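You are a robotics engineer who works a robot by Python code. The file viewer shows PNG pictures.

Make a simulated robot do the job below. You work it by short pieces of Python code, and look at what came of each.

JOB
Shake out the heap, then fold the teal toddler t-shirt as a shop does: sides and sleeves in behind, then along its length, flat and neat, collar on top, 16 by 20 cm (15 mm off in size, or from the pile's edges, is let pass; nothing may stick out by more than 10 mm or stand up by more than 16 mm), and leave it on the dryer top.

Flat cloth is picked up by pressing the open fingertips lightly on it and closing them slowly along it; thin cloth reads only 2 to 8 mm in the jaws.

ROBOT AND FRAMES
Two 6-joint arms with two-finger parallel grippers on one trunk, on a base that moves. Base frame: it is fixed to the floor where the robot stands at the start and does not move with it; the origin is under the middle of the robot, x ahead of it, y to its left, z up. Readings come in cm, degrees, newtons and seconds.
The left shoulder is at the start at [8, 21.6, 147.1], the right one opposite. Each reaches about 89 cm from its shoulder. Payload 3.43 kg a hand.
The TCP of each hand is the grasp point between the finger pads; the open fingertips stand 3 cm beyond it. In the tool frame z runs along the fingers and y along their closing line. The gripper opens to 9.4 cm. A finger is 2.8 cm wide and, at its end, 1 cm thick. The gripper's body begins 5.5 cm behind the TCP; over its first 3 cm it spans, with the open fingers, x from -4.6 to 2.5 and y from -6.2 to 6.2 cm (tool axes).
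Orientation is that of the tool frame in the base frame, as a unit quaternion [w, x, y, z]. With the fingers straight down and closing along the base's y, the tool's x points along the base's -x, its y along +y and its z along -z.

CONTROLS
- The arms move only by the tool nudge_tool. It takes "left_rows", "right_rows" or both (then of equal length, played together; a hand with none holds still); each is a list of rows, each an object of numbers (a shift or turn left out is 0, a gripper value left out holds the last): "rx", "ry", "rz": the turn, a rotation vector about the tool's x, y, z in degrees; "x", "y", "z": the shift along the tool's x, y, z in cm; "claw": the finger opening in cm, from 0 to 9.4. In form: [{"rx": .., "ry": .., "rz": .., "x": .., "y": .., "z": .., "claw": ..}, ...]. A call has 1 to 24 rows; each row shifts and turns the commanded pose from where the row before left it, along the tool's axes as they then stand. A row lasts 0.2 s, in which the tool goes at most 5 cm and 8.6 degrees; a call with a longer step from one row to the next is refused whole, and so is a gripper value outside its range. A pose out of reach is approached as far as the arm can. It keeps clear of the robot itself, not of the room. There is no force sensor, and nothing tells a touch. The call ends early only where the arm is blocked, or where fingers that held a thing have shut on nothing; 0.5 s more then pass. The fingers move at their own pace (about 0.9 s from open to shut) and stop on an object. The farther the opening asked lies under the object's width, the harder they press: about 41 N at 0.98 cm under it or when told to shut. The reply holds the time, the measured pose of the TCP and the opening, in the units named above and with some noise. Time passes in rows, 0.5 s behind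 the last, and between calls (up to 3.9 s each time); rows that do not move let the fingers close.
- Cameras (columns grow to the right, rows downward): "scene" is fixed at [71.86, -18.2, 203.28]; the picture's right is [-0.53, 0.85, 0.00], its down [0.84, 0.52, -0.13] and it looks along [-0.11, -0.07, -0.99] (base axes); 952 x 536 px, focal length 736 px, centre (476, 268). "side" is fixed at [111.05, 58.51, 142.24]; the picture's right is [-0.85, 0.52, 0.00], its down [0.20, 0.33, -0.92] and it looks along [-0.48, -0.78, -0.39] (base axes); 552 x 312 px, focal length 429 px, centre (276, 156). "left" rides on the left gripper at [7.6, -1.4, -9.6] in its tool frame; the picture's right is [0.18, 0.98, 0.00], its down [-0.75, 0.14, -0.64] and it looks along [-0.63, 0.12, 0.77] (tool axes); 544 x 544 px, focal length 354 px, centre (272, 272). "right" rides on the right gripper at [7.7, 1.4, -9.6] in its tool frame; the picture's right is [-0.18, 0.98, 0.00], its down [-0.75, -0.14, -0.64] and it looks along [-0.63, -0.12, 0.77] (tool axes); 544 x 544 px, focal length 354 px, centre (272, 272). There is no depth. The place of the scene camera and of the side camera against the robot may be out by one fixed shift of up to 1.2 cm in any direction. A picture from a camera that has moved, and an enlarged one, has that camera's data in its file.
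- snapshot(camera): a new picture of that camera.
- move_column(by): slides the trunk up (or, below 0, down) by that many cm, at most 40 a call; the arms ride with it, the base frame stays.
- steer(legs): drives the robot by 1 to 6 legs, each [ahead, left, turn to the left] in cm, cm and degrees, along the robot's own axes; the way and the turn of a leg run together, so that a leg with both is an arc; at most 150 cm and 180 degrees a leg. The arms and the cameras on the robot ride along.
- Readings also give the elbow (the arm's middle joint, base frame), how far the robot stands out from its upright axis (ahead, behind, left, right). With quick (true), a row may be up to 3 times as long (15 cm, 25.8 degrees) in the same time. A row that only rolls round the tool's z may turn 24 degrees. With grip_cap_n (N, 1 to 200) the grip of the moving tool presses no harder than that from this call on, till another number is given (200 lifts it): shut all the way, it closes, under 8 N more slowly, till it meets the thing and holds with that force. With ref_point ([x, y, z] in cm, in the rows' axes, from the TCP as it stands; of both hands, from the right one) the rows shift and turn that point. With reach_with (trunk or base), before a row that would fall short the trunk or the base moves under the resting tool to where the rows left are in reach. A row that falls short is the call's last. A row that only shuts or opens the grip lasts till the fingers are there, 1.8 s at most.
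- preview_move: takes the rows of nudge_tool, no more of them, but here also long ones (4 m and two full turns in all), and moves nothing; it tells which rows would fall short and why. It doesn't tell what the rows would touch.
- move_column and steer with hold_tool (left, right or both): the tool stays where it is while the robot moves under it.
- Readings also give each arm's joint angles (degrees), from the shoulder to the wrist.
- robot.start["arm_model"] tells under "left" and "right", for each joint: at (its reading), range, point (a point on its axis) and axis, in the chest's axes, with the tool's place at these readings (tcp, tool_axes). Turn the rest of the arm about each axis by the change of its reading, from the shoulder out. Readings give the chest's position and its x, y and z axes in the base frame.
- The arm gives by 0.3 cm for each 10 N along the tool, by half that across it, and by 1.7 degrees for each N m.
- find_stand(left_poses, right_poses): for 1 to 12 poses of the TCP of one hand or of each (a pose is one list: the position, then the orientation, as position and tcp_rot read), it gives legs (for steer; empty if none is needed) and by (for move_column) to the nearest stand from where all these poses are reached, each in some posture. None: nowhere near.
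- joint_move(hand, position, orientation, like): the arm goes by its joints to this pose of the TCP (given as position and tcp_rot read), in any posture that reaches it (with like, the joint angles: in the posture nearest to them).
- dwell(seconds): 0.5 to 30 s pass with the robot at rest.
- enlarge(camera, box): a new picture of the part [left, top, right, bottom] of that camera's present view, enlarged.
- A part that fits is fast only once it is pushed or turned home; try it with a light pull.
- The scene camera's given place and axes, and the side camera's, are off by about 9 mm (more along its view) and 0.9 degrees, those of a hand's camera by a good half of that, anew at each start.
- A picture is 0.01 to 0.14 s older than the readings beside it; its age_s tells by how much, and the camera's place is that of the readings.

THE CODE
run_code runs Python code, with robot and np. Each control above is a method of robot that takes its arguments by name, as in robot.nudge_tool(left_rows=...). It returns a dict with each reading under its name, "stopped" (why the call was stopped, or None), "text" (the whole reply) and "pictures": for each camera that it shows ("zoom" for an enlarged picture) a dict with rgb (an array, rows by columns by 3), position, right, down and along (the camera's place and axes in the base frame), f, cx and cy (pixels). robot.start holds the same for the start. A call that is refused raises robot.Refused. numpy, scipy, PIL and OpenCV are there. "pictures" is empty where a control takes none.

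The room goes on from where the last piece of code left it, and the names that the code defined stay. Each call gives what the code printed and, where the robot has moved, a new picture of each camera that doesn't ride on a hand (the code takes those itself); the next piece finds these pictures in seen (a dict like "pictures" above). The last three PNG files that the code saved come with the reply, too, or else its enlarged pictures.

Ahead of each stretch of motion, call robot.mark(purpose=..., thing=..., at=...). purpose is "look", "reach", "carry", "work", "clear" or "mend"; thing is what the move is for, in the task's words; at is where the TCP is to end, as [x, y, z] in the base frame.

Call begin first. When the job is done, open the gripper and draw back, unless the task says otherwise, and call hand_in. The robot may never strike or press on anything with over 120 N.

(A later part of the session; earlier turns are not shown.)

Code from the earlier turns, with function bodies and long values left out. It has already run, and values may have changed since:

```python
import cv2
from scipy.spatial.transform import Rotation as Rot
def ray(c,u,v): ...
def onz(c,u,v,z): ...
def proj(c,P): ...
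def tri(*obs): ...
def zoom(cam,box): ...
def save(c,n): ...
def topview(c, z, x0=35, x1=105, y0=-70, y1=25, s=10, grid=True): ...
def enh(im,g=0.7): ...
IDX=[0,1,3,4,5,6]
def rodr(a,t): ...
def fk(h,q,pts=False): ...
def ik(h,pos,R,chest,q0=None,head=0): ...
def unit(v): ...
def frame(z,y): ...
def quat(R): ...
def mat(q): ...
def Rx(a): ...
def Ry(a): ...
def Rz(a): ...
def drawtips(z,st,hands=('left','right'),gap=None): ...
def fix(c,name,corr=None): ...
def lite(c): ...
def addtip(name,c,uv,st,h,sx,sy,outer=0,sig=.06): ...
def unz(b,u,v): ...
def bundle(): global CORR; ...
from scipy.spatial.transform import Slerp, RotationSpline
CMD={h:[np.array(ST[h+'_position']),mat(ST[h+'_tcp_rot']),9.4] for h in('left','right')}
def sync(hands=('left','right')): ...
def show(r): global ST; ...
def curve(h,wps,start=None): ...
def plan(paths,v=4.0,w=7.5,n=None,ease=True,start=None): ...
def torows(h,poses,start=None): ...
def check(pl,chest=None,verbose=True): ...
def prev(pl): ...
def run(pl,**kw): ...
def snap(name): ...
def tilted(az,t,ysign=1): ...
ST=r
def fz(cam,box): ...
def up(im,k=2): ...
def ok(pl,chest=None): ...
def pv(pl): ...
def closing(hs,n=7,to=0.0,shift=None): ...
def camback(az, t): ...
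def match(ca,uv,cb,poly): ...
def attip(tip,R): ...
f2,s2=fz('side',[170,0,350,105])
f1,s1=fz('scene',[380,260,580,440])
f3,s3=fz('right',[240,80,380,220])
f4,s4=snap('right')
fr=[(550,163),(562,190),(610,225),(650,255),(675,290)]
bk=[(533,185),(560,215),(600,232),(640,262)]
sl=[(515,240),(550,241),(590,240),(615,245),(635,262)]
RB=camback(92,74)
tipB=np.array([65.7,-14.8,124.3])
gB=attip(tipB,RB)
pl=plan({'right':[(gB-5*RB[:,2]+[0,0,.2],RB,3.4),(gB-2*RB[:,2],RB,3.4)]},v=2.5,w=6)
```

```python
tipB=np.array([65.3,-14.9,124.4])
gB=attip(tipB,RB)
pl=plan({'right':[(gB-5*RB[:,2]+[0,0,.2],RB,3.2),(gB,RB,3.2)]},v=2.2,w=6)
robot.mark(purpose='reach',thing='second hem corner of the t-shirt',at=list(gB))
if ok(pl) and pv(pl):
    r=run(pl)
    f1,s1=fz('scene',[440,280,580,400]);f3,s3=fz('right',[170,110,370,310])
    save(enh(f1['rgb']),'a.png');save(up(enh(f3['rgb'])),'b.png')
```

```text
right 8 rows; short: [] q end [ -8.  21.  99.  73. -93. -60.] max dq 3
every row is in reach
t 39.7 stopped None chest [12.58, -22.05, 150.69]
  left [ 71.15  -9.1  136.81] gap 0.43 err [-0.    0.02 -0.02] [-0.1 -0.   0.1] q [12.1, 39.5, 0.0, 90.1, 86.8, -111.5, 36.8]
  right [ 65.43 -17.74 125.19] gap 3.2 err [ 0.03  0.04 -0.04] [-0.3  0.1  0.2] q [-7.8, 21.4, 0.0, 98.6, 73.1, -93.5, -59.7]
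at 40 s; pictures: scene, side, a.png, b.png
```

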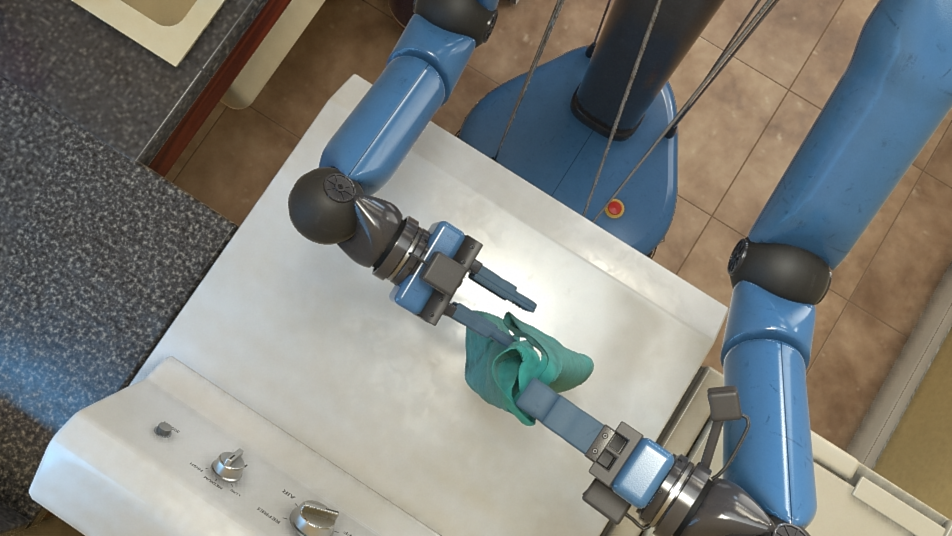

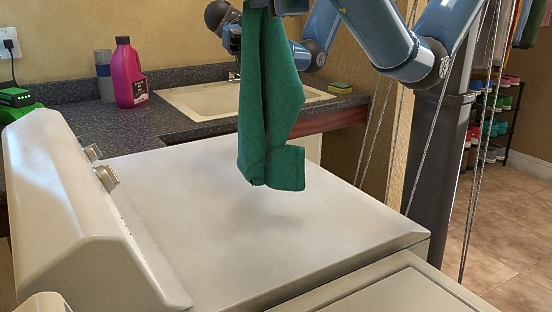

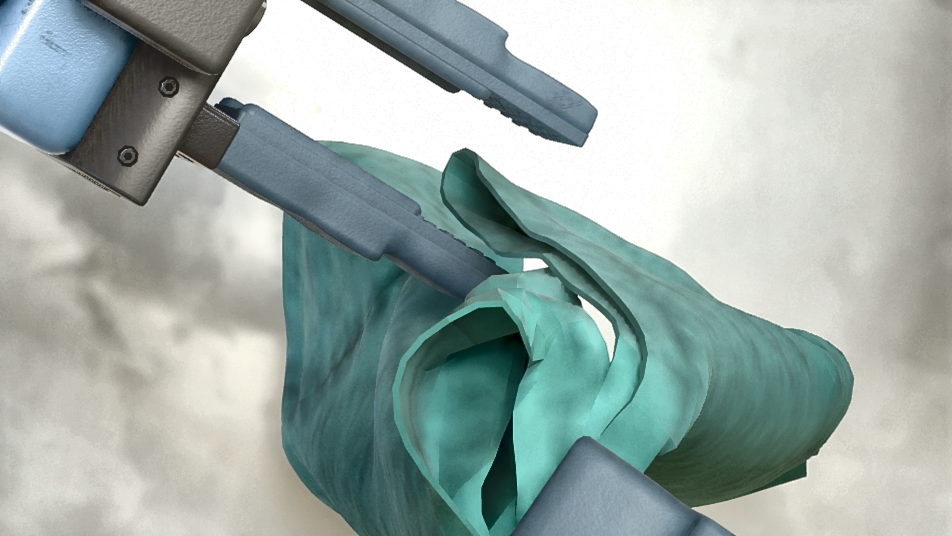

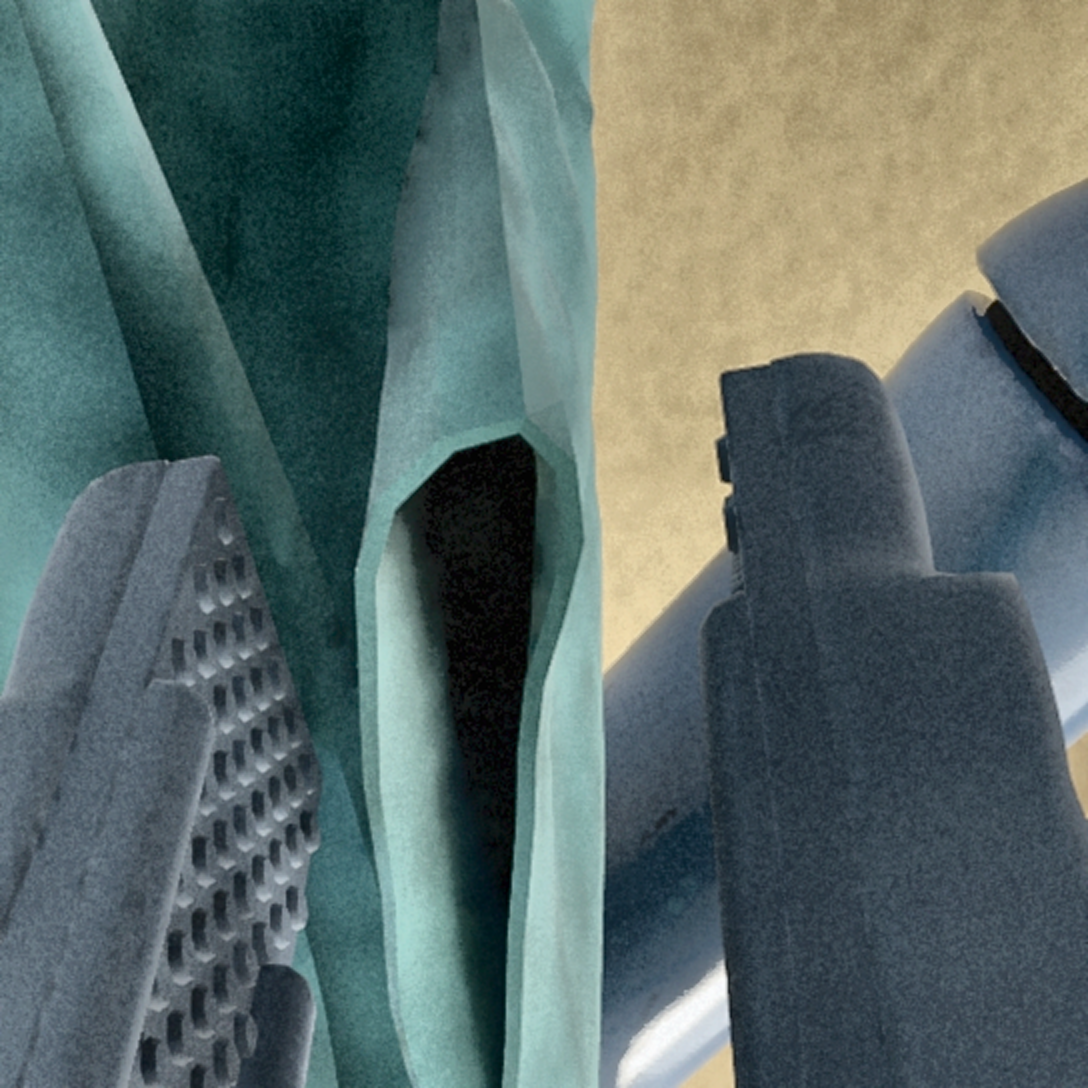

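```python
r=run(closing(['right'],4))
RH=tilted(0,58,-1)
def mid(Ra,Rb,f): return Slerp([0,1],Rot.from_matrix(np.array([Ra,Rb])))(f).as_matrix()
RLm=Rz(-45)@tilted(0,68,-1);RRm=Ry(-22)@mid(RB,RH,.4)
wl=[(attip([71.5,-12.5,137],RLm),RLm,0),(attip([72,-13.5,138],RH),RH,0)]
wr=[(attip([68,-22,130],RRm),RRm,0),(attip([72,-31.5,138],RH),RH,0)]
pl=plan({'left':wl,'right':wr},v=2.5,w=6.5)
robot.mark(purpose='work',thing='shake out the t-shirt',at=list(wr[-1][0]))
print(ST['right_finger_gap'])
if ok(pl) and pv(pl) and ST['right_finger_gap']>.1:
    r=run(pl)
```

```text
t 42.6 stopped None chest [12.57, -22.06, 150.69]
  left [ 71.14  -9.11 136.82] gap 0.43 err [-0.01  0.01 -0.01] [-0.1 -0.   0.1] q [12.1, 39.5, 0.0, 90.1, 86.8, -111.5, 36.8]
  right [ 65.41 -17.76 125.17] gap 0.27 err [ 0.01  0.02 -0.06] [-0.1 -0.3  0.2] q [-7.7, 21.3, 0.0, 98.6, 73.3, -93.2, -60.1]
0.27
left 17 rows; short: [] q end [ -22.   30.  133.  -20. -106.   97.] max dq 9
right 17 rows; short: [] q end [ -21.   30.  134.  -18. -106.  -84.] max dq 8
every row is in reach
t 46.9 stopped None chest [12.57, -22.06, 150.69]
  left [ 69.38 -13.56 139.64] gap 0.39 err [-0.08 -0.06  0.05] [-0.3 -0.1  0.2] q [-22.6, 30.0, 0.0, 133.2, -19.8, -106.3, 97.0]
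  right [ 69.36 -31.37 139.62] gap 0.27 err [-0.1   0.13  0.03] [-0.2 -0.  -0. ] q [-21.4, 29.8, 0.0, 133.8, -18.9, -106.6, -84.1]
at 47 s; pictures: scene, side
```

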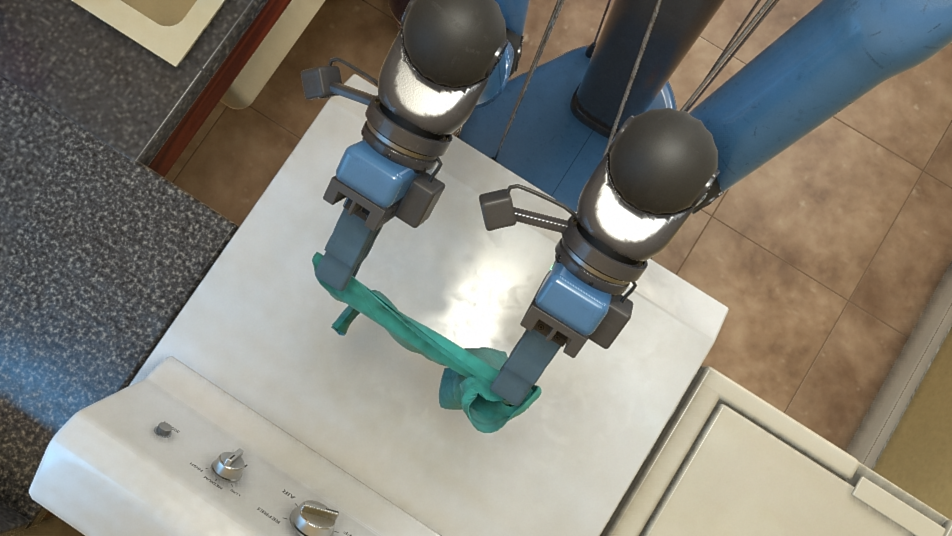

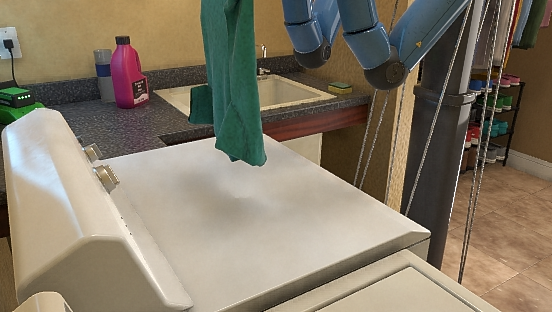

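```python
f1,s1=fz('scene',[300,240,560,440]);save(enh(f1['rgb']),'a.png')
f2,s2=fz('scene',[425,335,555,440]);save(enh(f2['rgb']),'b.png')
c,c0=snap('right');c2,c20=snap('left');f3,s3=fz('side',[130,0,330,175])
save(np.vstack([np.hstack([enh(c['rgb']),enh(c2['rgb'])]),cv2.resize(enh(f3['rgb'],.6),(1088,615))]),'c.png')
```

```text
at 48 s; pictures: a.png, b.png, c.png
```

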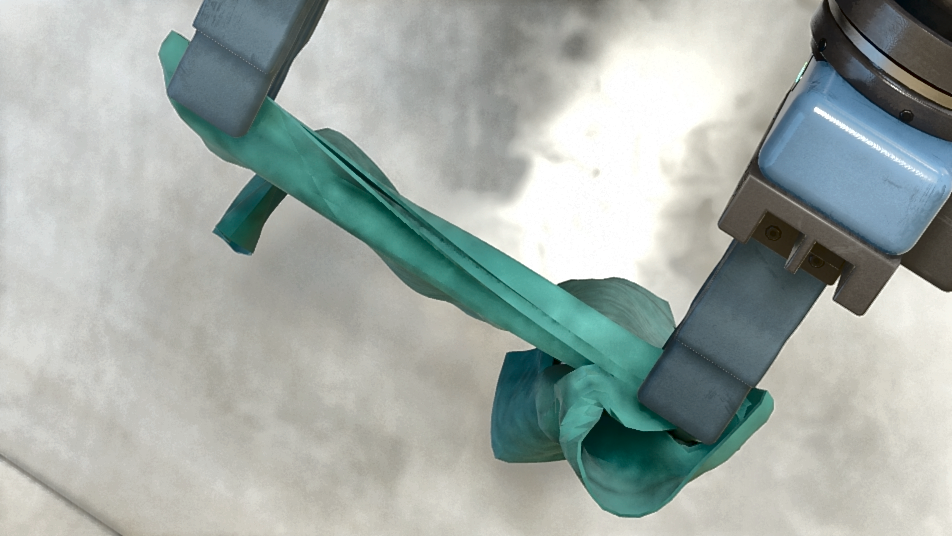

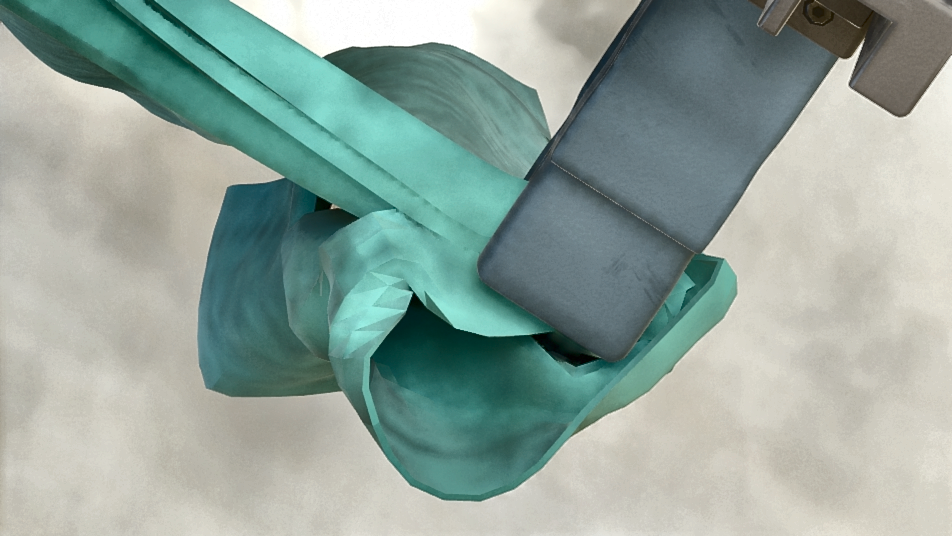

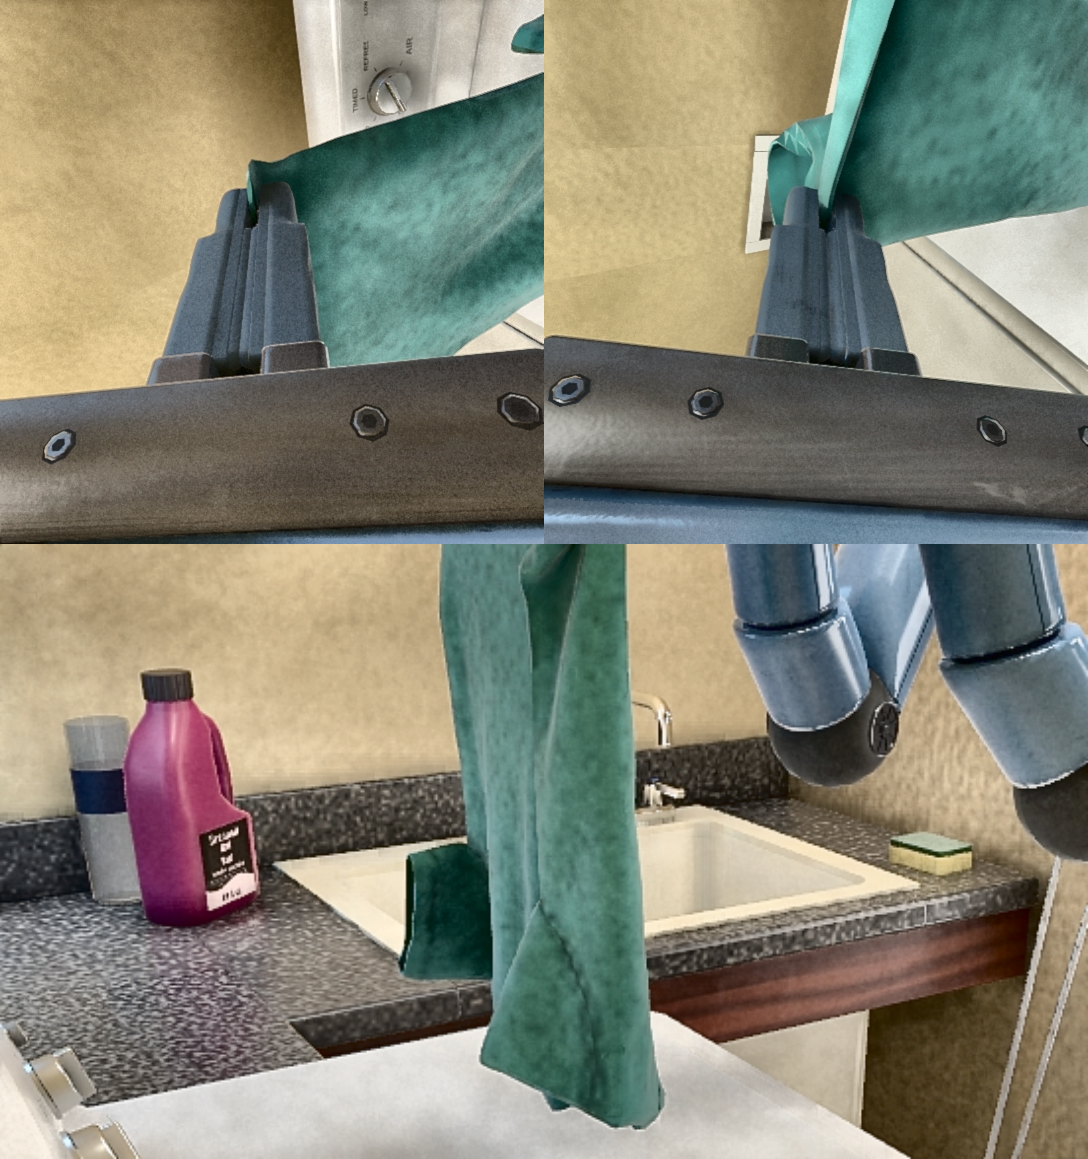

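```python
RL1=Rx(-35)@tilted(0,62,-1)
RR1=tilted(0,64,-1)
wl=[(attip([71.5,-18,131.5],RL1),RL1,0)]
wr=[(attip([71.5,-29.5,144],RR1),RR1,0)]
pl=plan({'left':wl,'right':wr},v=2.5,w=6.5)
robot.mark(purpose='mend',thing='let go of the doubled hem of the t-shirt',at=list(wl[-1][0]))
if ok(pl) and pv(pl):
    r=run(pl)
    p,R,_=CMD['left']
    RL2=frame([0.45,-0.87,-0.2],[-1,0,0])
    pl={'left':[(p,R,2.5),(p,R,4.5)]}
    pl['left']+=plan({'left':[(p-4.5*R[:,2],R,4.5),(attip([66,-11,124],RL2),RL2,4.5)]},v=3,w=7,start={'left':[p,R,4.5]})['left']
    if ok(pl) and pv(pl): r=run(pl)
```

```text
left 7 rows; short: [] q end [-20.  13. 134.  -3. -79. 130.] max dq 6
right 7 rows; short: [] q end [ -25.   36.  135.  -24. -108.  -86.] max dq 1
every row is in reach
t 50.1 stopped None chest [12.56, -22.07, 150.69]
  left [ 68.78 -17.21 132.79] gap 0.39 err [-0.07 -0.02  0.14] [-0.2 -0.1 -0.1] q [-20.3, 12.7, 0.0, 134.0, -3.0, -79.2, 130.4]
  right [ 68.8  -29.44 145.26] gap 0.27 err [-0.    0.06 -0.06] [-0.1  0.4 -0. ] q [-25.5, 36.2, 0.0, 134.7, -24.0, -108.1, -86.0]
left 13 rows; short: [] q end [ 16.   6. 116.  74. -87. 118.] max dq 10
every row is in reach
t 54.1 stopped None chest [12.6, -22.06, 150.69]
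  left [ 64.7   -8.35 124.55] gap 4.49 err [ 0.05  0.04 -0.05] [-0.4 -0.3 -0.1] q [16.0, 5.8, 0.0, 115.9, 74.7, -86.4, 117.1]
  right [ 68.83 -29.48 145.3 ] gap 0.27 err [ 0.03  0.02 -0.02] [-0.1  0.3 -0.2] q [-25.4, 36.2, 0.0, 134.7, -24.0, -108.0, -85.9]
at 54 s; pictures: scene, side
```

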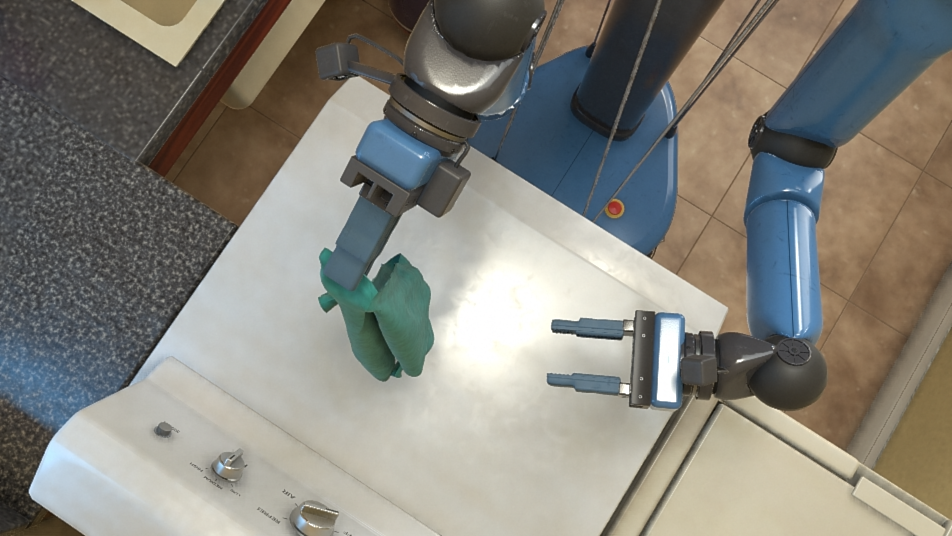

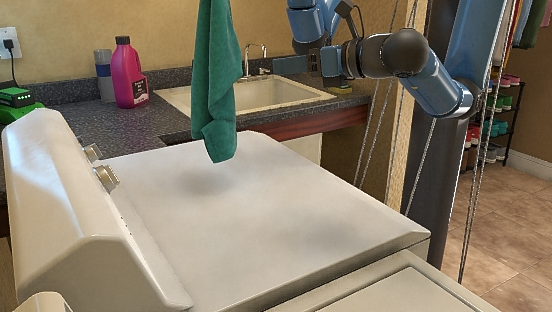

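```python
f1,s1=fz('scene',[290,235,470,395]);save(enh(f1['rgb']),'a.png')
f2,s2=fz('side',[150,0,290,85]);f3,s3=fz('side',[150,85,290,170])
save(np.vstack([up(enh(f2['rgb'],.6)),up(enh(f3['rgb'],.6))]),'b.png')
f4,s4=snap('left');save(up(enh(f4['rgb'])),'c.png')
```

```text
at 56 s; pictures: a.png, b.png, c.png
```

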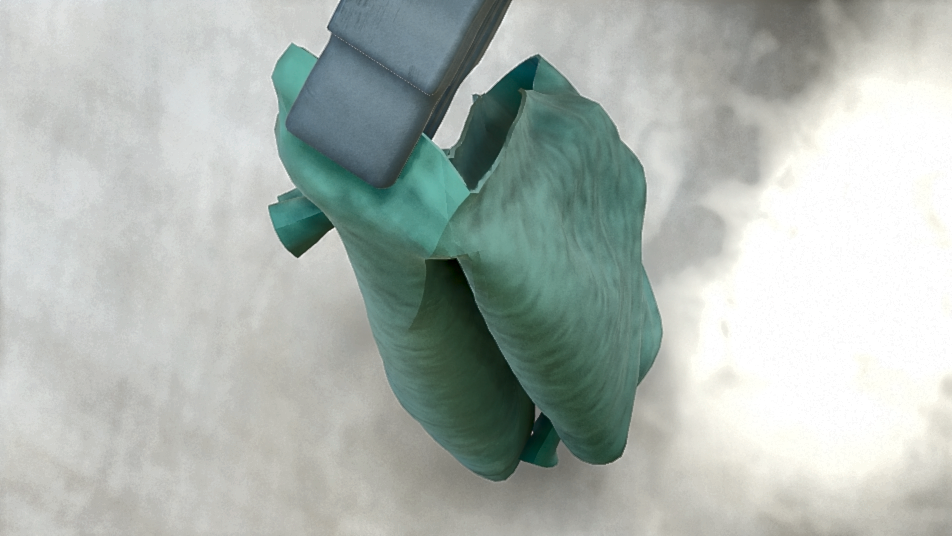

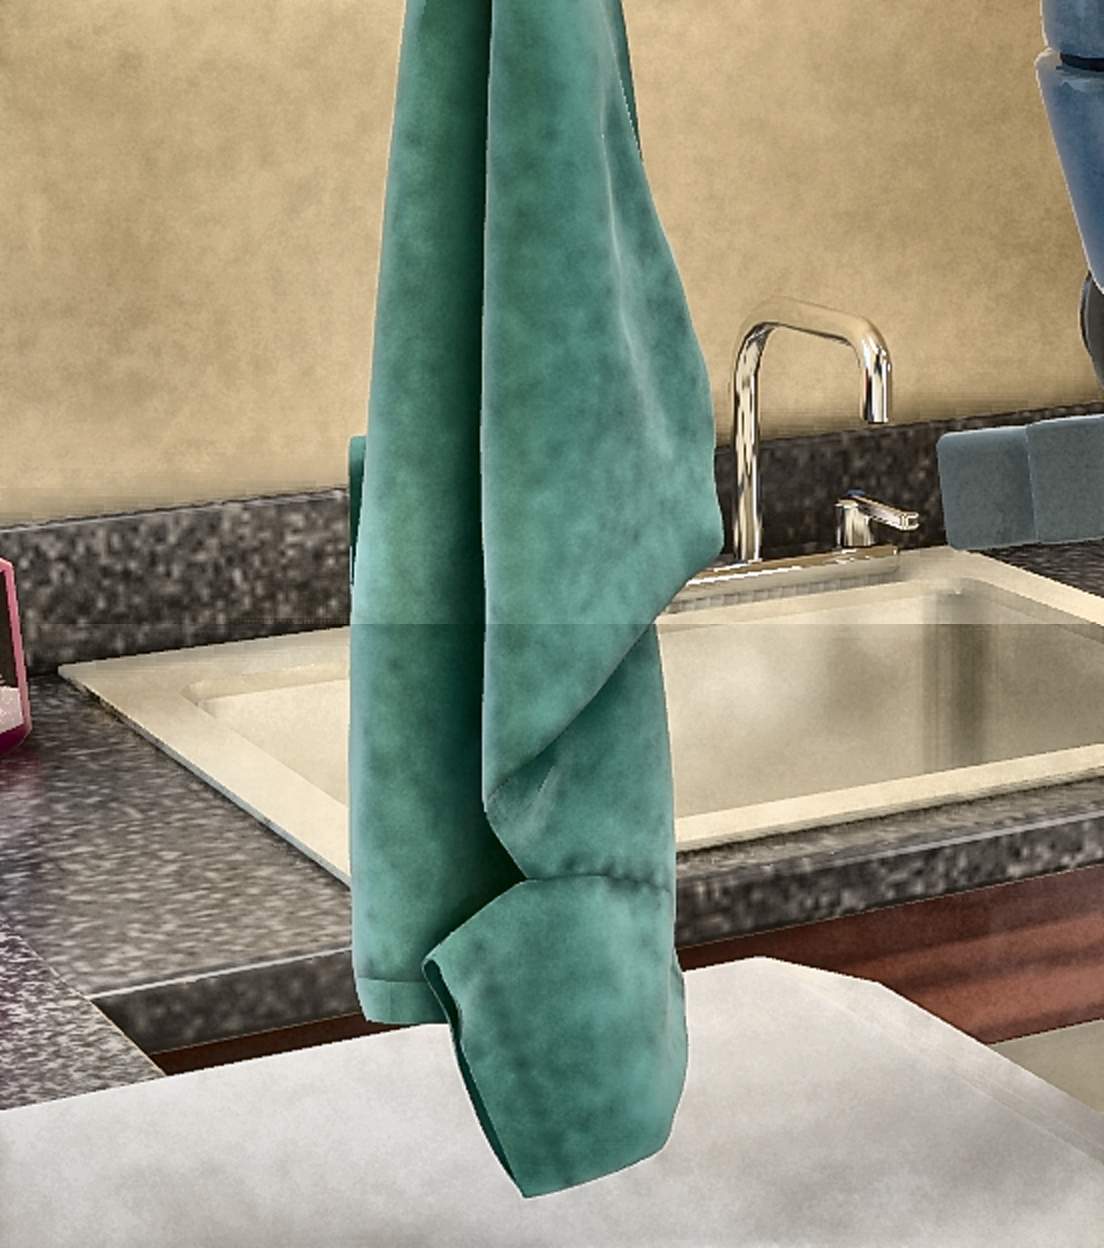

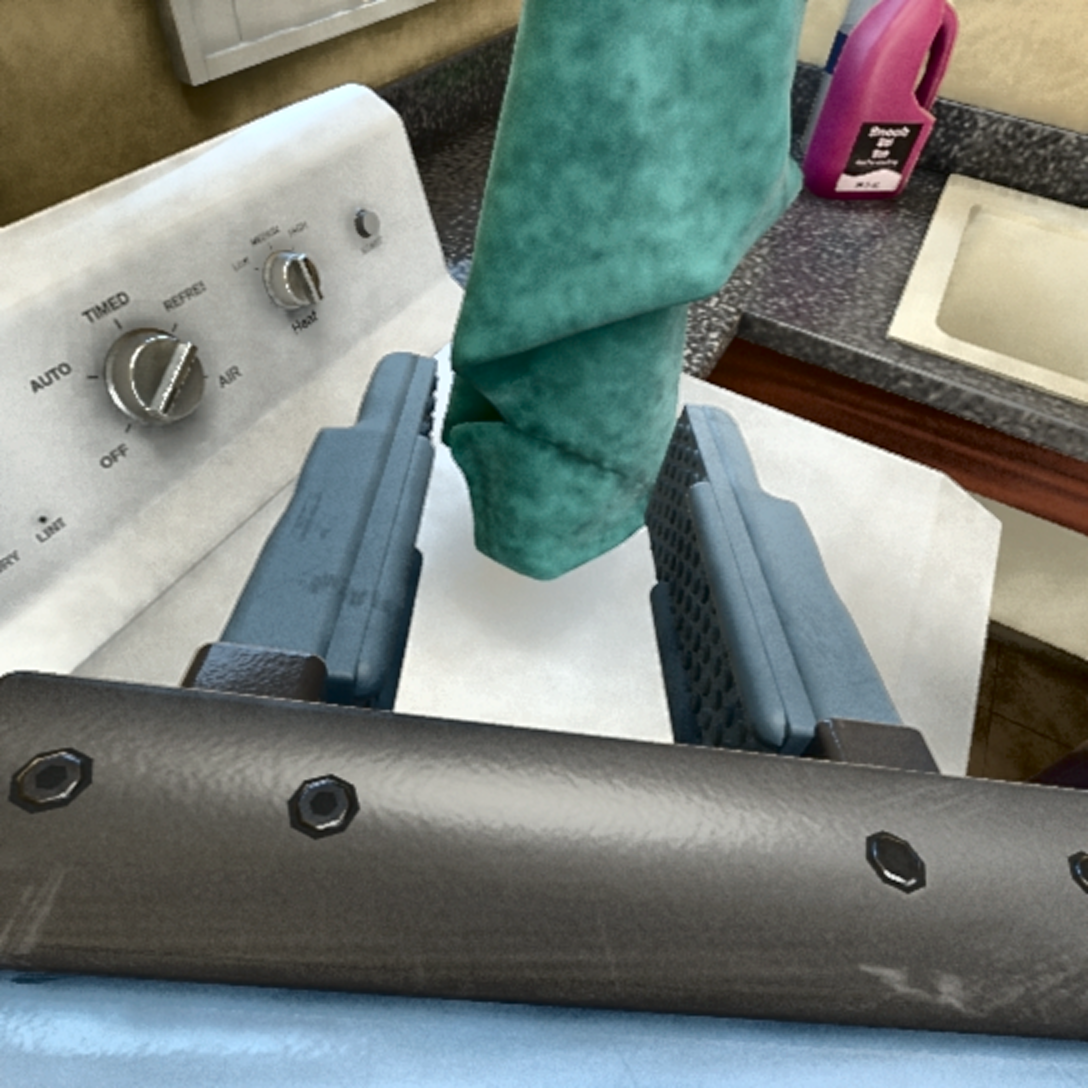

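```python
f1,s1=fz('scene',[350,240,450,320]);save(enh(f1['rgb']),'a.png')
f4,s4=fz('left',[270,0,450,180]);save(up(enh(f4['rgb'])),'b.png')
f2,s2=fz('side',[180,20,290,100]);save(up(enh(f2['rgb'],.6)),'c.png')
```

```text
at 56 s; pictures: a.png, b.png, c.png
```

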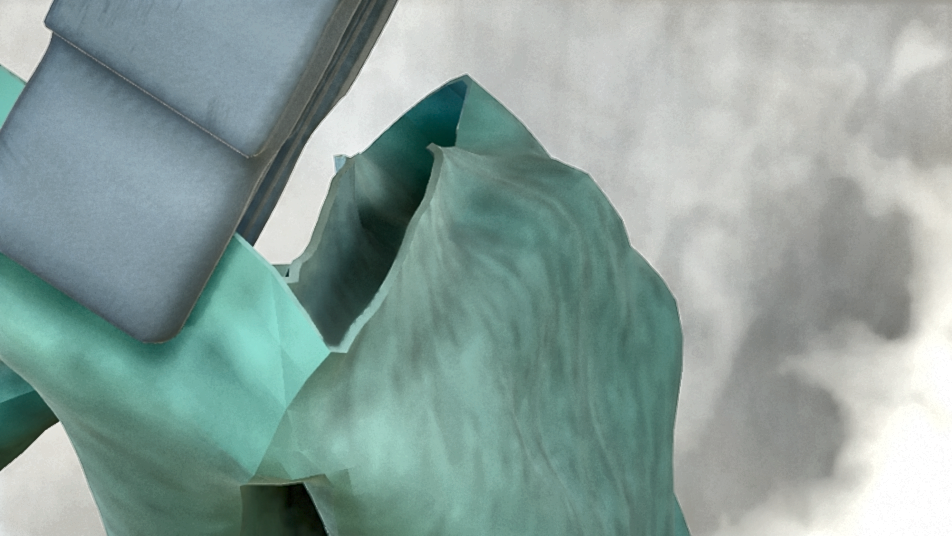

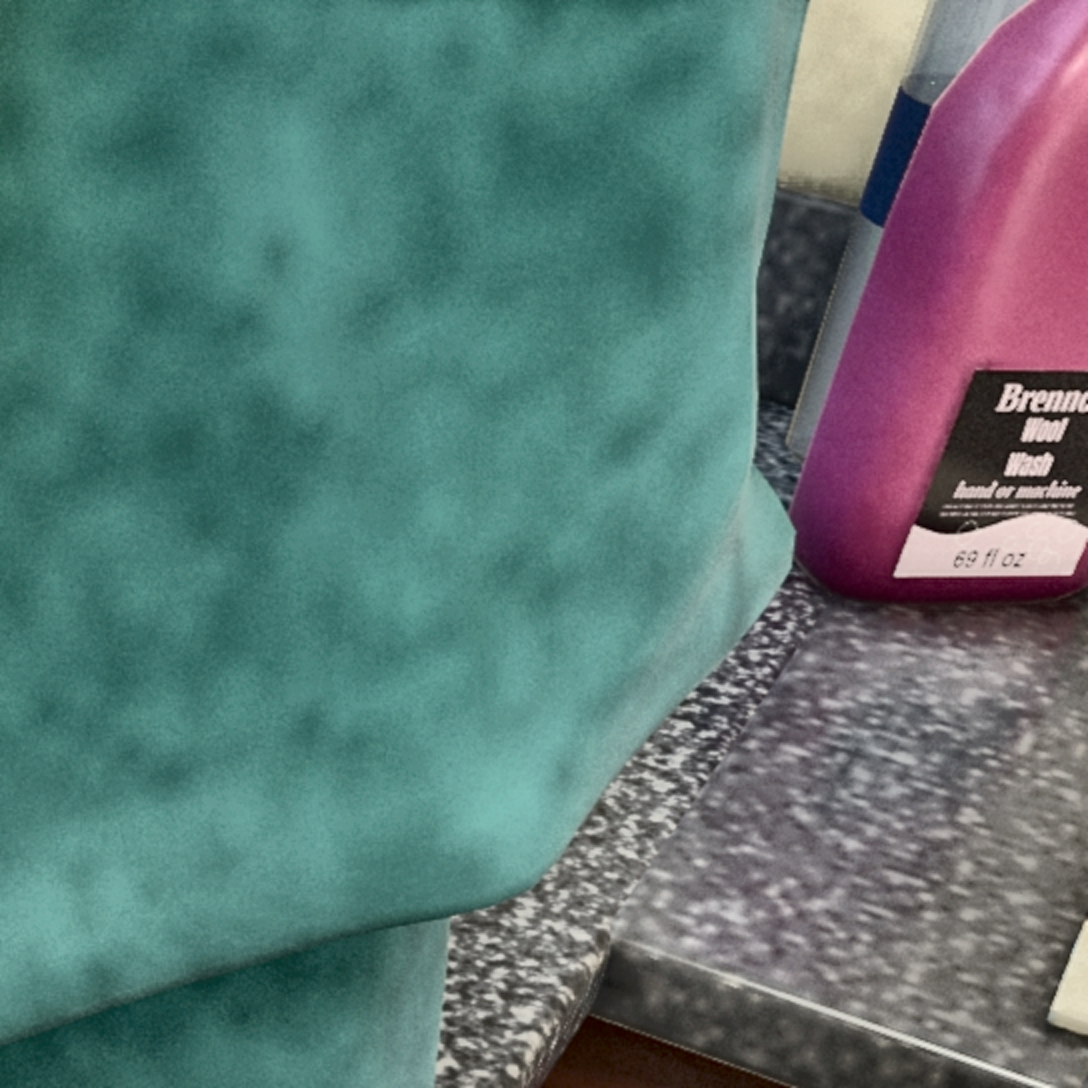

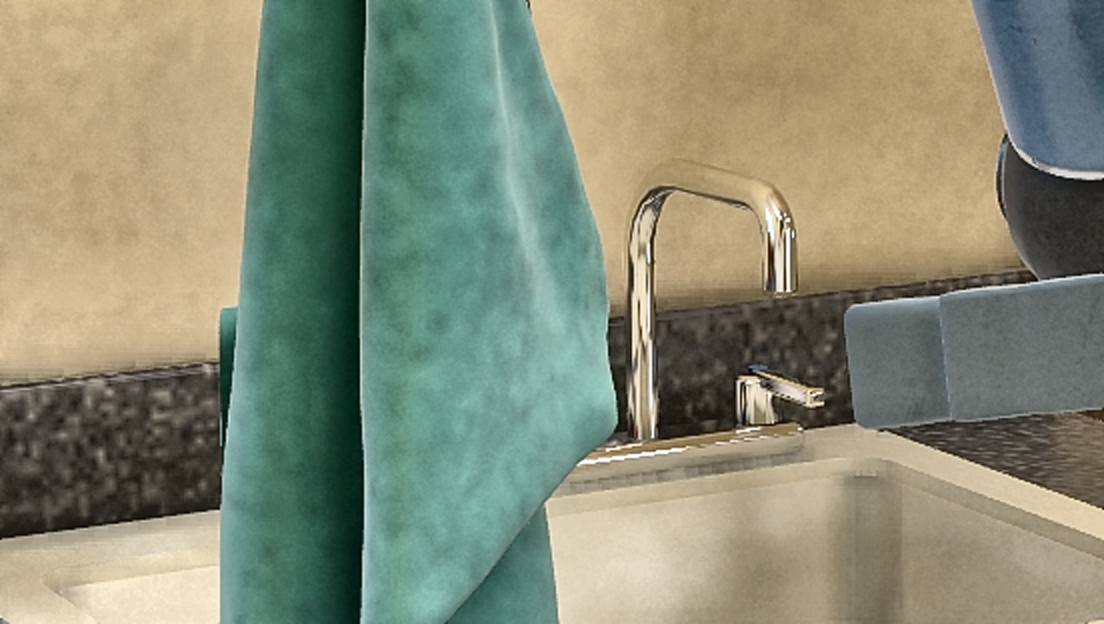

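```python
print(tri((f1,467,77),(f4,795/2,535/2)))
print(tri((f1,680,310),(f2,615/2,425/2)), tri((f1,680,310),(f4,520/2,890/2),(f2,612/2,430/2)))
sil=np.array([(795,575),(700,680),(600,790),(520,890)])/2
for uv in [(500,105),(550,155),(590,175),(630,245)]: print('seam',match(f1,uv,f4,sil))
sil2=np.array([(795,530),(752,465),(758,270),(780,150),(810,0)])/2
for uv in [(460,125),(432,148),(425,195),(395,270)]: print('hem',match(f1,uv,f4,sil2))
for z in (120,123,126): print(z,[onz(f1,*uv,z).round(1) for uv in [(467,77),(360,155),(338,160),(432,148)]])
def segd(a,b,c,d):
    t=np.linspace(0,1,15)[:,None];P=a+(b-a)*t;Q=c+(d-c)*t
    return np.linalg.norm(P[:,None]-Q[None],axis=-1).min()
def caps(h,q,chest):
    p,R,P=fk(h,q,True);P=[x+chest for x in P];p=p+chest
    return [(P[1],P[2],6),(P[2],P[4],5.2),(P[4],p-R[:,2]*10,4.8),(p-R[:,2]*8-R[:,1]*4-R[:,0],p-R[:,2]*8+R[:,1]*4-R[:,0],3.6),(p-R[:,2]*6,p+R[:,2]*2,2),(p-R[:,2]*11+R[:,0]*8.5,p-R[:,2]*14+R[:,0]*4,2.2)]
def clear(ql,qr,chest):
    return min(segd(a,b,c,d)-r-s for a,b,r in caps('left',ql,chest) for c,d,s in caps('right',qr,chest))
```

```text
(array([ 65.45, -30.48, 122.27]), [0.03, 0.03])
(array([ 66.63, -25.76, 119.6 ]), [0.04, 0.04]) (array([ 66.65, -25.79, 119.4 ]), [0.07, 0.06, 0.12])
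seam (array([ 65.46, -29.88, 121.6 ]), 0.01)
seam (array([ 65.69, -28.78, 121.24]), 0.0)
seam (array([ 65.63, -28.01, 121.48]), 0.0)
seam (array([ 66.17, -26.95, 120.42]), 0.01)
hem (array([ 66.19, -30.02, 123.05]), 0.0)
hem (array([ 66.95, -29.64, 126.52]), 0.0)
hem (array([ 67.34, -29.24, 127.51]), 0.34)
hem (array([ 67.92, -29.16, 127.25]), 0.96)
120 [array([ 65.2, -30.9, 120. ]), array([ 67.3, -31.6, 120. ]), array([ 67.6, -31.9, 120. ]), array([ 66.6, -30.7, 120. ])]
123 [array([ 65.5, -30.4, 123. ]), array([ 67.5, -31.1, 123. ]), array([ 67.7, -31.4, 123. ]), array([ 66.7, -30.2, 123. ])]
126 [array([ 65.7, -29.9, 126. ]), array([ 67.6, -30.6, 126. ]), array([ 67.9, -30.8, 126. ]), array([ 66.9, -29.7, 126. ])]
at 56 s; pictures: none, as the robot has not moved
```

```python
chest=np.array(ST['chest position'])
rel=np.array([66.4,-28.5,123.3])-np.array([71.5,-29.5,144])
def camtop(az,t): return camback(az,t)@Rz(180)
out=[]
ql0=np.array(ST['left_joint angles'])[IDX];qr0=np.array(ST['right_joint angles'])[IDX]
for phi in (-60,-75,-90,-105):
  for tr in (66,80):
    for tx in (68,76):
      for ty in (-15,-25,-35,-45):
        T=np.array([tx,ty,144.]);R=Rz(phi)@tilted(0,tr,-1)
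        qr,e=ik('right',attip(T,R),R,chest,np.array([-35,45,100,-60,-100,-60.]))
        if e>.05: continue
        for mis in (0,20,35):
            psi=85+phi-mis;G=T+Rz(phi)@rel;RL=camtop(psi,75)
            ql,e=ik('left',attip(G,RL),RL,chest,np.array([-10,10,125,20,-80,150.]))
            if e>.05: continue
            out.append((round(clear(ql,qr,chest),1),phi,tr,tx,ty,mis,psi,qr.round(0).tolist(),ql.round(0).tolist()))
for o in sorted(out,key=lambda o:(o[5],-o[0])):
    if o[0]>2.5: print(o)
```

```text
at 56 s; pictures: none, as the robot has not moved
```

```python
print(len(out));
for o in sorted(out,key=lambda o:-o[0])[:8]:print(o)
import itertools,time
t0=time.time();out=[]
for phi,tr,tx,ty in itertools.product((-45,-60,-75,-90,120,140,160),(66,85),(70,80),(-15,-30,-45)):
    T=np.array([tx,ty,142.]);R=Rz(phi)@tilted(0,tr,-1)
    qr,e=ik('right',attip(T,R),R,chest,np.array([-35,45,100,-60,-100,-60.]) if phi<0 else np.array([10,60,60,80,-100,-150.]))
    if e>.05: continue
    best=[]
    for mis in ((0,25,45) if phi<0 else (0,-25,-45)):
        psi=85+phi-mis;G=T+Rz(phi)@rel
        for nm,RL in (('top',camtop(psi,80)),('under',camback(psi,80))):
            ql,e=ik('left',attip(G,RL),RL,chest,np.array([-10,10,125,20,-80,150. if nm=='top' else -20]))
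            if e>.05: continue
            out.append((round(clear(ql,qr,chest),1),phi,tr,tx,ty,mis,psi,nm,qr.round(0).tolist(),ql.round(0).tolist()))
print(time.time()-t0,len(out))
for o in sorted(out,key=lambda o:-o[0])[:25]:print(o)
```

```text
1
(np.float64(-1.6), -90, 80, 76, -45, 35, -40, [-21.0, 54.0, 71.0, -94.0, -113.0, -35.0], [-32.0, 21.0, 96.0, 11.0, -43.0, 170.0])
4.787903547286987 96
(np.float64(13.2), 120, 85, 70, -15, -45, 250, 'under', [-8.0, 55.0, 62.0, 96.0, -112.0, -153.0], [2.0, 42.0, 53.0, 81.0, -113.0, -89.0])
(np.float64(12.6), -60, 66, 80, -15, 0, 25, 'under', [-44.0, 78.0, 27.0, -69.0, -109.0, -9.0], [-28.0, 12.0, 102.0, -63.0, -62.0, 56.0])
(np.float64(12.6), -60, 66, 80, -15, 25, 0, 'under', [-44.0, 78.0, 27.0, -69.0, -109.0, -9.0], [-15.0, 3.0, 113.0, -25.0, -39.0, 22.0])
(np.float64(12.3), -60, 66, 80, -15, 45, -20, 'under', [-44.0, 78.0, 27.0, -69.0, -109.0, -9.0], [-3.0, 3.0, 113.0, 27.0, -40.0, -25.0])
(np.float64(9.4), 120, 85, 70, -15, -45, 250, 'top', [-8.0, 55.0, 62.0, 96.0, -112.0, -153.0], [2.0, 42.0, 53.0, 81.0, -113.0, 91.0])
(np.float64(7.8), -60, 66, 80, -15, 45, -20, 'top', [-44.0, 78.0, 27.0, -69.0, -109.0, -9.0], [-3.0, 3.0, 113.0, 27.0, -40.0, 155.0])
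(np.float64(6.7), -45, 66, 80, -15, 45, -5, 'under', [-45.0, 62.0, 61.0, -70.0, -103.0, -31.0], [-14.0, 1.0, 115.0, -14.0, -37.0, 13.0])
(np.float64(5.1), -75, 85, 80, -30, 45, -35, 'under', [-34.0, 61.0, 50.0, -92.0, -110.0, -20.0], [-15.0, 12.0, 102.0, 32.0, -39.0, -29.0])
(np.float64(4.3), -45, 66, 80, -15, 0, 40, 'under', [-45.0, 62.0, 61.0, -70.0, -103.0, -31.0], [-33.0, 19.0, 92.0, -74.0, -78.0, 66.0])
(np.float64(4.3), -90, 85, 80, -45, 45, -50, 'under', [-20.0, 58.0, 55.0, -94.0, -111.0, -23.0], [-25.0, 26.0, 81.0, 44.0, -36.0, -42.0])
(np.float64(4.2), -45, 66, 80, -15, 25, 15, 'under', [-45.0, 62.0, 61.0, -70.0, -103.0, -31.0], [-25.0, 6.0, 109.0, -53.0, -53.0, 47.0])
(np.float64(3.8), -75, 85, 80, -30, 45, -35, 'top', [-34.0, 61.0, 50.0, -92.0, -110.0, -20.0], [-15.0, 12.0, 102.0, 32.0, -39.0, 151.0])
(np.float64(3.6), -60, 66, 80, -30, 45, -20, 'under', [-33.0, 56.0, 75.0, -74.0, -108.0, -38.0], [-25.0, 9.0, 106.0, -8.0, -35.0, 8.0])
(np.float64(3.4), -60, 85, 70, -15, 45, -20, 'under', [-52.0, 55.0, 62.0, -96.0, -112.0, -27.0], [-4.0, -12.0, 129.0, 26.0, -40.0, -23.0])
(np.float64(3.2), -90, 85, 80, -45, 45, -50, 'top', [-20.0, 58.0, 55.0, -94.0, -111.0, -23.0], [-25.0, 26.0, 81.0, 44.0, -36.0, 138.0])
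(np.float64(2.9), -75, 85, 80, -30, 25, -15, 'under', [-34.0, 61.0, 50.0, -92.0, -110.0, -20.0], [-27.0, 11.0, 103.0, -20.0, -36.0, 18.0])
(np.float64(2.7), -45, 85, 80, -15, 45, -5, 'under', [-47.0, 56.0, 60.0, -86.0, -94.0, -26.0], [-14.0, 1.0, 115.0, -14.0, -37.0, 13.0])
(np.float64(2.6), -75, 66, 80, -45, 45, -35, 'under', [-20.0, 54.0, 79.0, -75.0, -110.0, -40.0], [-33.0, 21.0, 88.0, 4.0, -30.0, -4.0])
(np.float64(2.2), -60, 85, 70, -15, 45, -20, 'top', [-52.0, 55.0, 62.0, -96.0, -112.0, -27.0], [-4.0, -12.0, 129.0, 26.0, -40.0, 157.0])
(np.float64(2.0), -45, 85, 80, -15, 25, 15, 'under', [-47.0, 56.0, 60.0, -86.0, -94.0, -26.0], [-25.0, 6.0, 109.0, -53.0, -53.0, 47.0])
(np.float64(1.9), -75, 85, 80, -30, 0, 10, 'under', [-34.0, 61.0, 50.0, -92.0, -110.0, -20.0], [-38.0, 19.0, 92.0, -62.0, -56.0, 57.0])
(np.float64(1.7), -45, 66, 70, -15, 45, -5, 'under', [-52.0, 52.0, 84.0, -77.0, -112.0, -42.0], [-19.0, -14.0, 130.0, -23.0, -39.0, 21.0])
(np.float64(1.7), -45, 85, 80, -15, 0, 40, 'under', [-47.0, 56.0, 60.0, -86.0, -94.0, -26.0], [-33.0, 19.0, 92.0, -74.0, -78.0, 66.0])
(np.float64(1.6), -90, 85, 80, -45, 25, -30, 'under', [-20.0, 58.0, 55.0, -94.0, -111.0, -23.0], [-35.0, 23.0, 85.0, -9.0, -29.0, 9.0])
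(np.float64(0.9), -75, 85, 70, -30, 45, -35, 'under', [-40.0, 46.0, 80.0, -101.0, -113.0, -37.0], [-20.0, -3.0, 119.0, 23.0, -40.0, -21.0])
at 56 s; pictures: none, as the robot has not moved
```

```python
def jplan(goals,w=7.6,v=4.0,seeds={}):
    chest=np.array(ST['chest position']);Q={}
    for h,(p,R,c) in goals.items():
        q0,_=ik(h,CMD[h][0],CMD[h][1],chest,np.array(ST[h+'_joint angles'])[IDX])
        q1,e=ik(h,p,R,chest,np.array(seeds.get(h,q0),float));Q[h]=(q0,q1);print(h,q0.round(0),q1.round(0),round(e,2))
    for N in range(3,60):
        wt=np.ones(N);wt[0]=.55;wt[-1]=.45;ts=np.cumsum(wt)/wt.sum();out={};good=True
        for h,(p,R,c) in goals.items():
            q0,q1=Q[h];L=[];p0,R0_=CMD[h][:2]
            for t in ts:
                a,b=fk(h,q0+(q1-q0)*t);U,_,Vt=np.linalg.svd(b);b=U@Vt;a=a+chest
                if t==ts[-1]:a,b=np.array(p,float),R
                if np.linalg.norm(a-p0)>v or np.degrees(Rot.from_matrix(R0_.T@b).magnitude())>w:good=False
                L.append((a,b,CMD[h][2]+(c-CMD[h][2])*min(1,t*1.5)));p0,R0_=a,b
            out[h]=L
        if good:return out
def clearance(pl):
    chest=np.array(ST['chest position']);q={h:np.array(ST[h+'_joint angles'])[IDX] for h in('left','right')};o=[]
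    for i in range(len(next(iter(pl.values())))):
        for h in pl:q[h]=ik(h,pl[h][i][0],pl[h][i][1],chest,q[h])[0]
        o.append(round(float(clear(q['left'],q['right'],chest)),1))
    return o
Rr=Rz(-60)@tilted(0,65,-1);RLg=camback(15,78)
pl=jplan({'right':(attip([80,-15,142.5],Rr),Rr,0),'left':(attip([69,-12,122.5],RLg),RLg,5)},seeds={'left':[-25,5,115,-45,-50,45],'right':[-44,78,27,-69,-109,-9]})
print(clearance(pl))
for i in range(0,len(pl['left']),3): print(i,pl['left'][i][0].round(0),pl['right'][i][0].round(0))
ok(pl);pv(pl)
```

```text
right [ -25.   36.  135.  -24. -108.  -86.] [ -44.   79.   28.  -69. -109.   -9.] 0.0
left [ 16.   6. 116.  74. -87. 118.] [-34.  -2. 123. -55. -63.  46.] 0.0
[22.4, 20.0, 18.0, 16.5, 14.8, 13.1, 11.8, 10.9, 10.4, 10.1, 10.0, 9.4, 8.2, 7.3, 6.4, 5.6, 5.1, 4.9, 5.0, 5.4, 6.1, 7.0, 8.1, 8.6]
0 [ 65.  -9. 124.] [ 70. -29. 145.]
3 [ 66. -11. 120.] [ 74. -26. 144.]
6 [ 67. -11. 116.] [ 77. -24. 143.]
9 [ 68. -11. 115.] [ 79. -21. 142.]
12 [ 68. -11. 114.] [ 80. -19. 142.]
15 [ 68. -11. 115.] [ 80. -17. 142.]
18 [ 68. -11. 118.] [ 80. -15. 142.]
21 [ 67. -12. 121.] [ 79. -13. 143.]
right 24 rows; short: [] q end [ -44.   79.   28.  -69. -109.   -9.] max dq 5
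left 24 rows; short: [] q end [-34.  -2. 123. -55. -63.  46.] max dq 6
every row is in reach
at 56 s; pictures: scene, side
```

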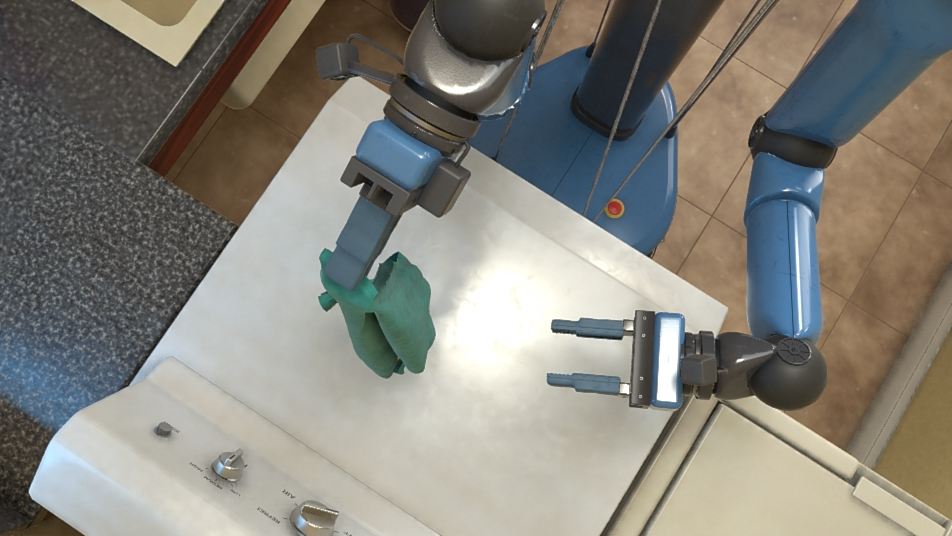

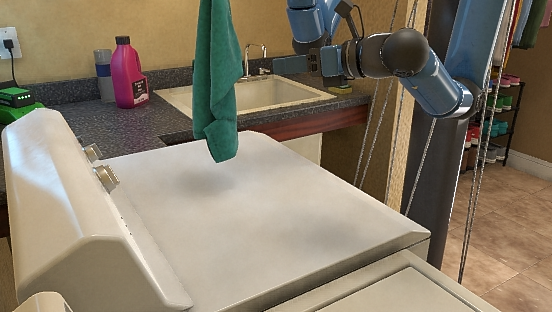

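```python
robot.mark(purpose='reach',thing='true second hem corner of the t-shirt',at=list(pl['left'][-1][0]))
r=run(pl)
```

```text
t 61.2 stopped None chest [12.56, -22.05, 150.69]
  left [ 66.18 -12.75 123.15] gap 5.11 err [0.01 0.01 0.03] [-0.1 -0.4  0.2] q [-33.7, -2.2, 0.0, 122.8, -55.7, -63.2, 46.8]
  right [ 78.57 -12.65 143.74] gap 0.27 err [-0.07 -0.   -0.03] [-0.  -0.1  0. ] q [-44.0, 78.0, 0.0, 28.8, -68.9, -109.3, -9.9]
at 61 s; pictures: scene, side
```

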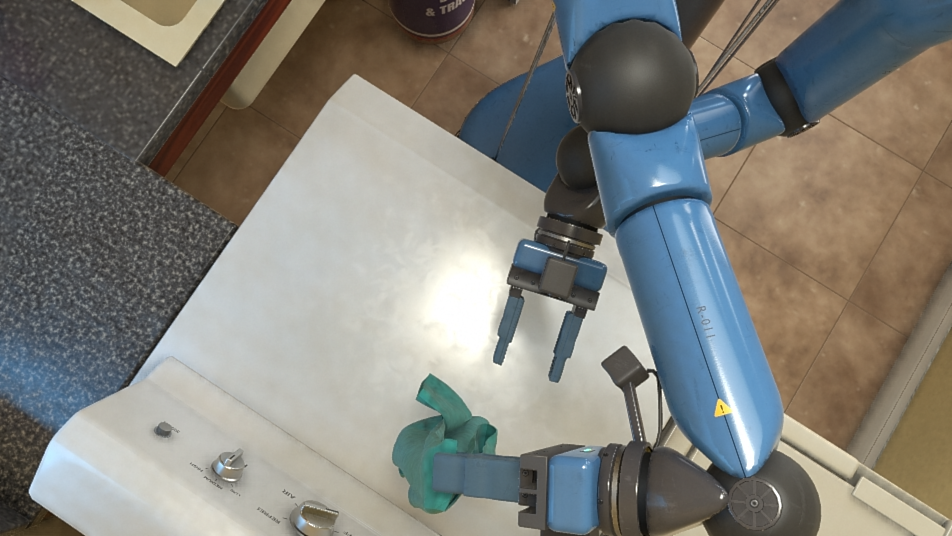

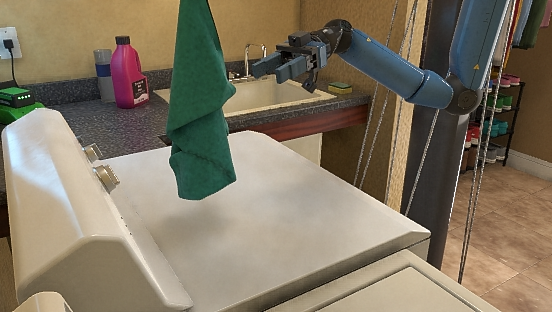

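```python
f1,s1=fz('scene',[380,350,600,510]);save(enh(f1['rgb']),'a.png')
f4,s4=snap('left');save(up(enh(f4['rgb'])),'b.png')
f2,s2=fz('side',[150,10,330,130]);save(up(enh(f2['rgb'],.6)),'c.png')
```

```text
at 64 s; pictures: a.png, b.png, c.png
```

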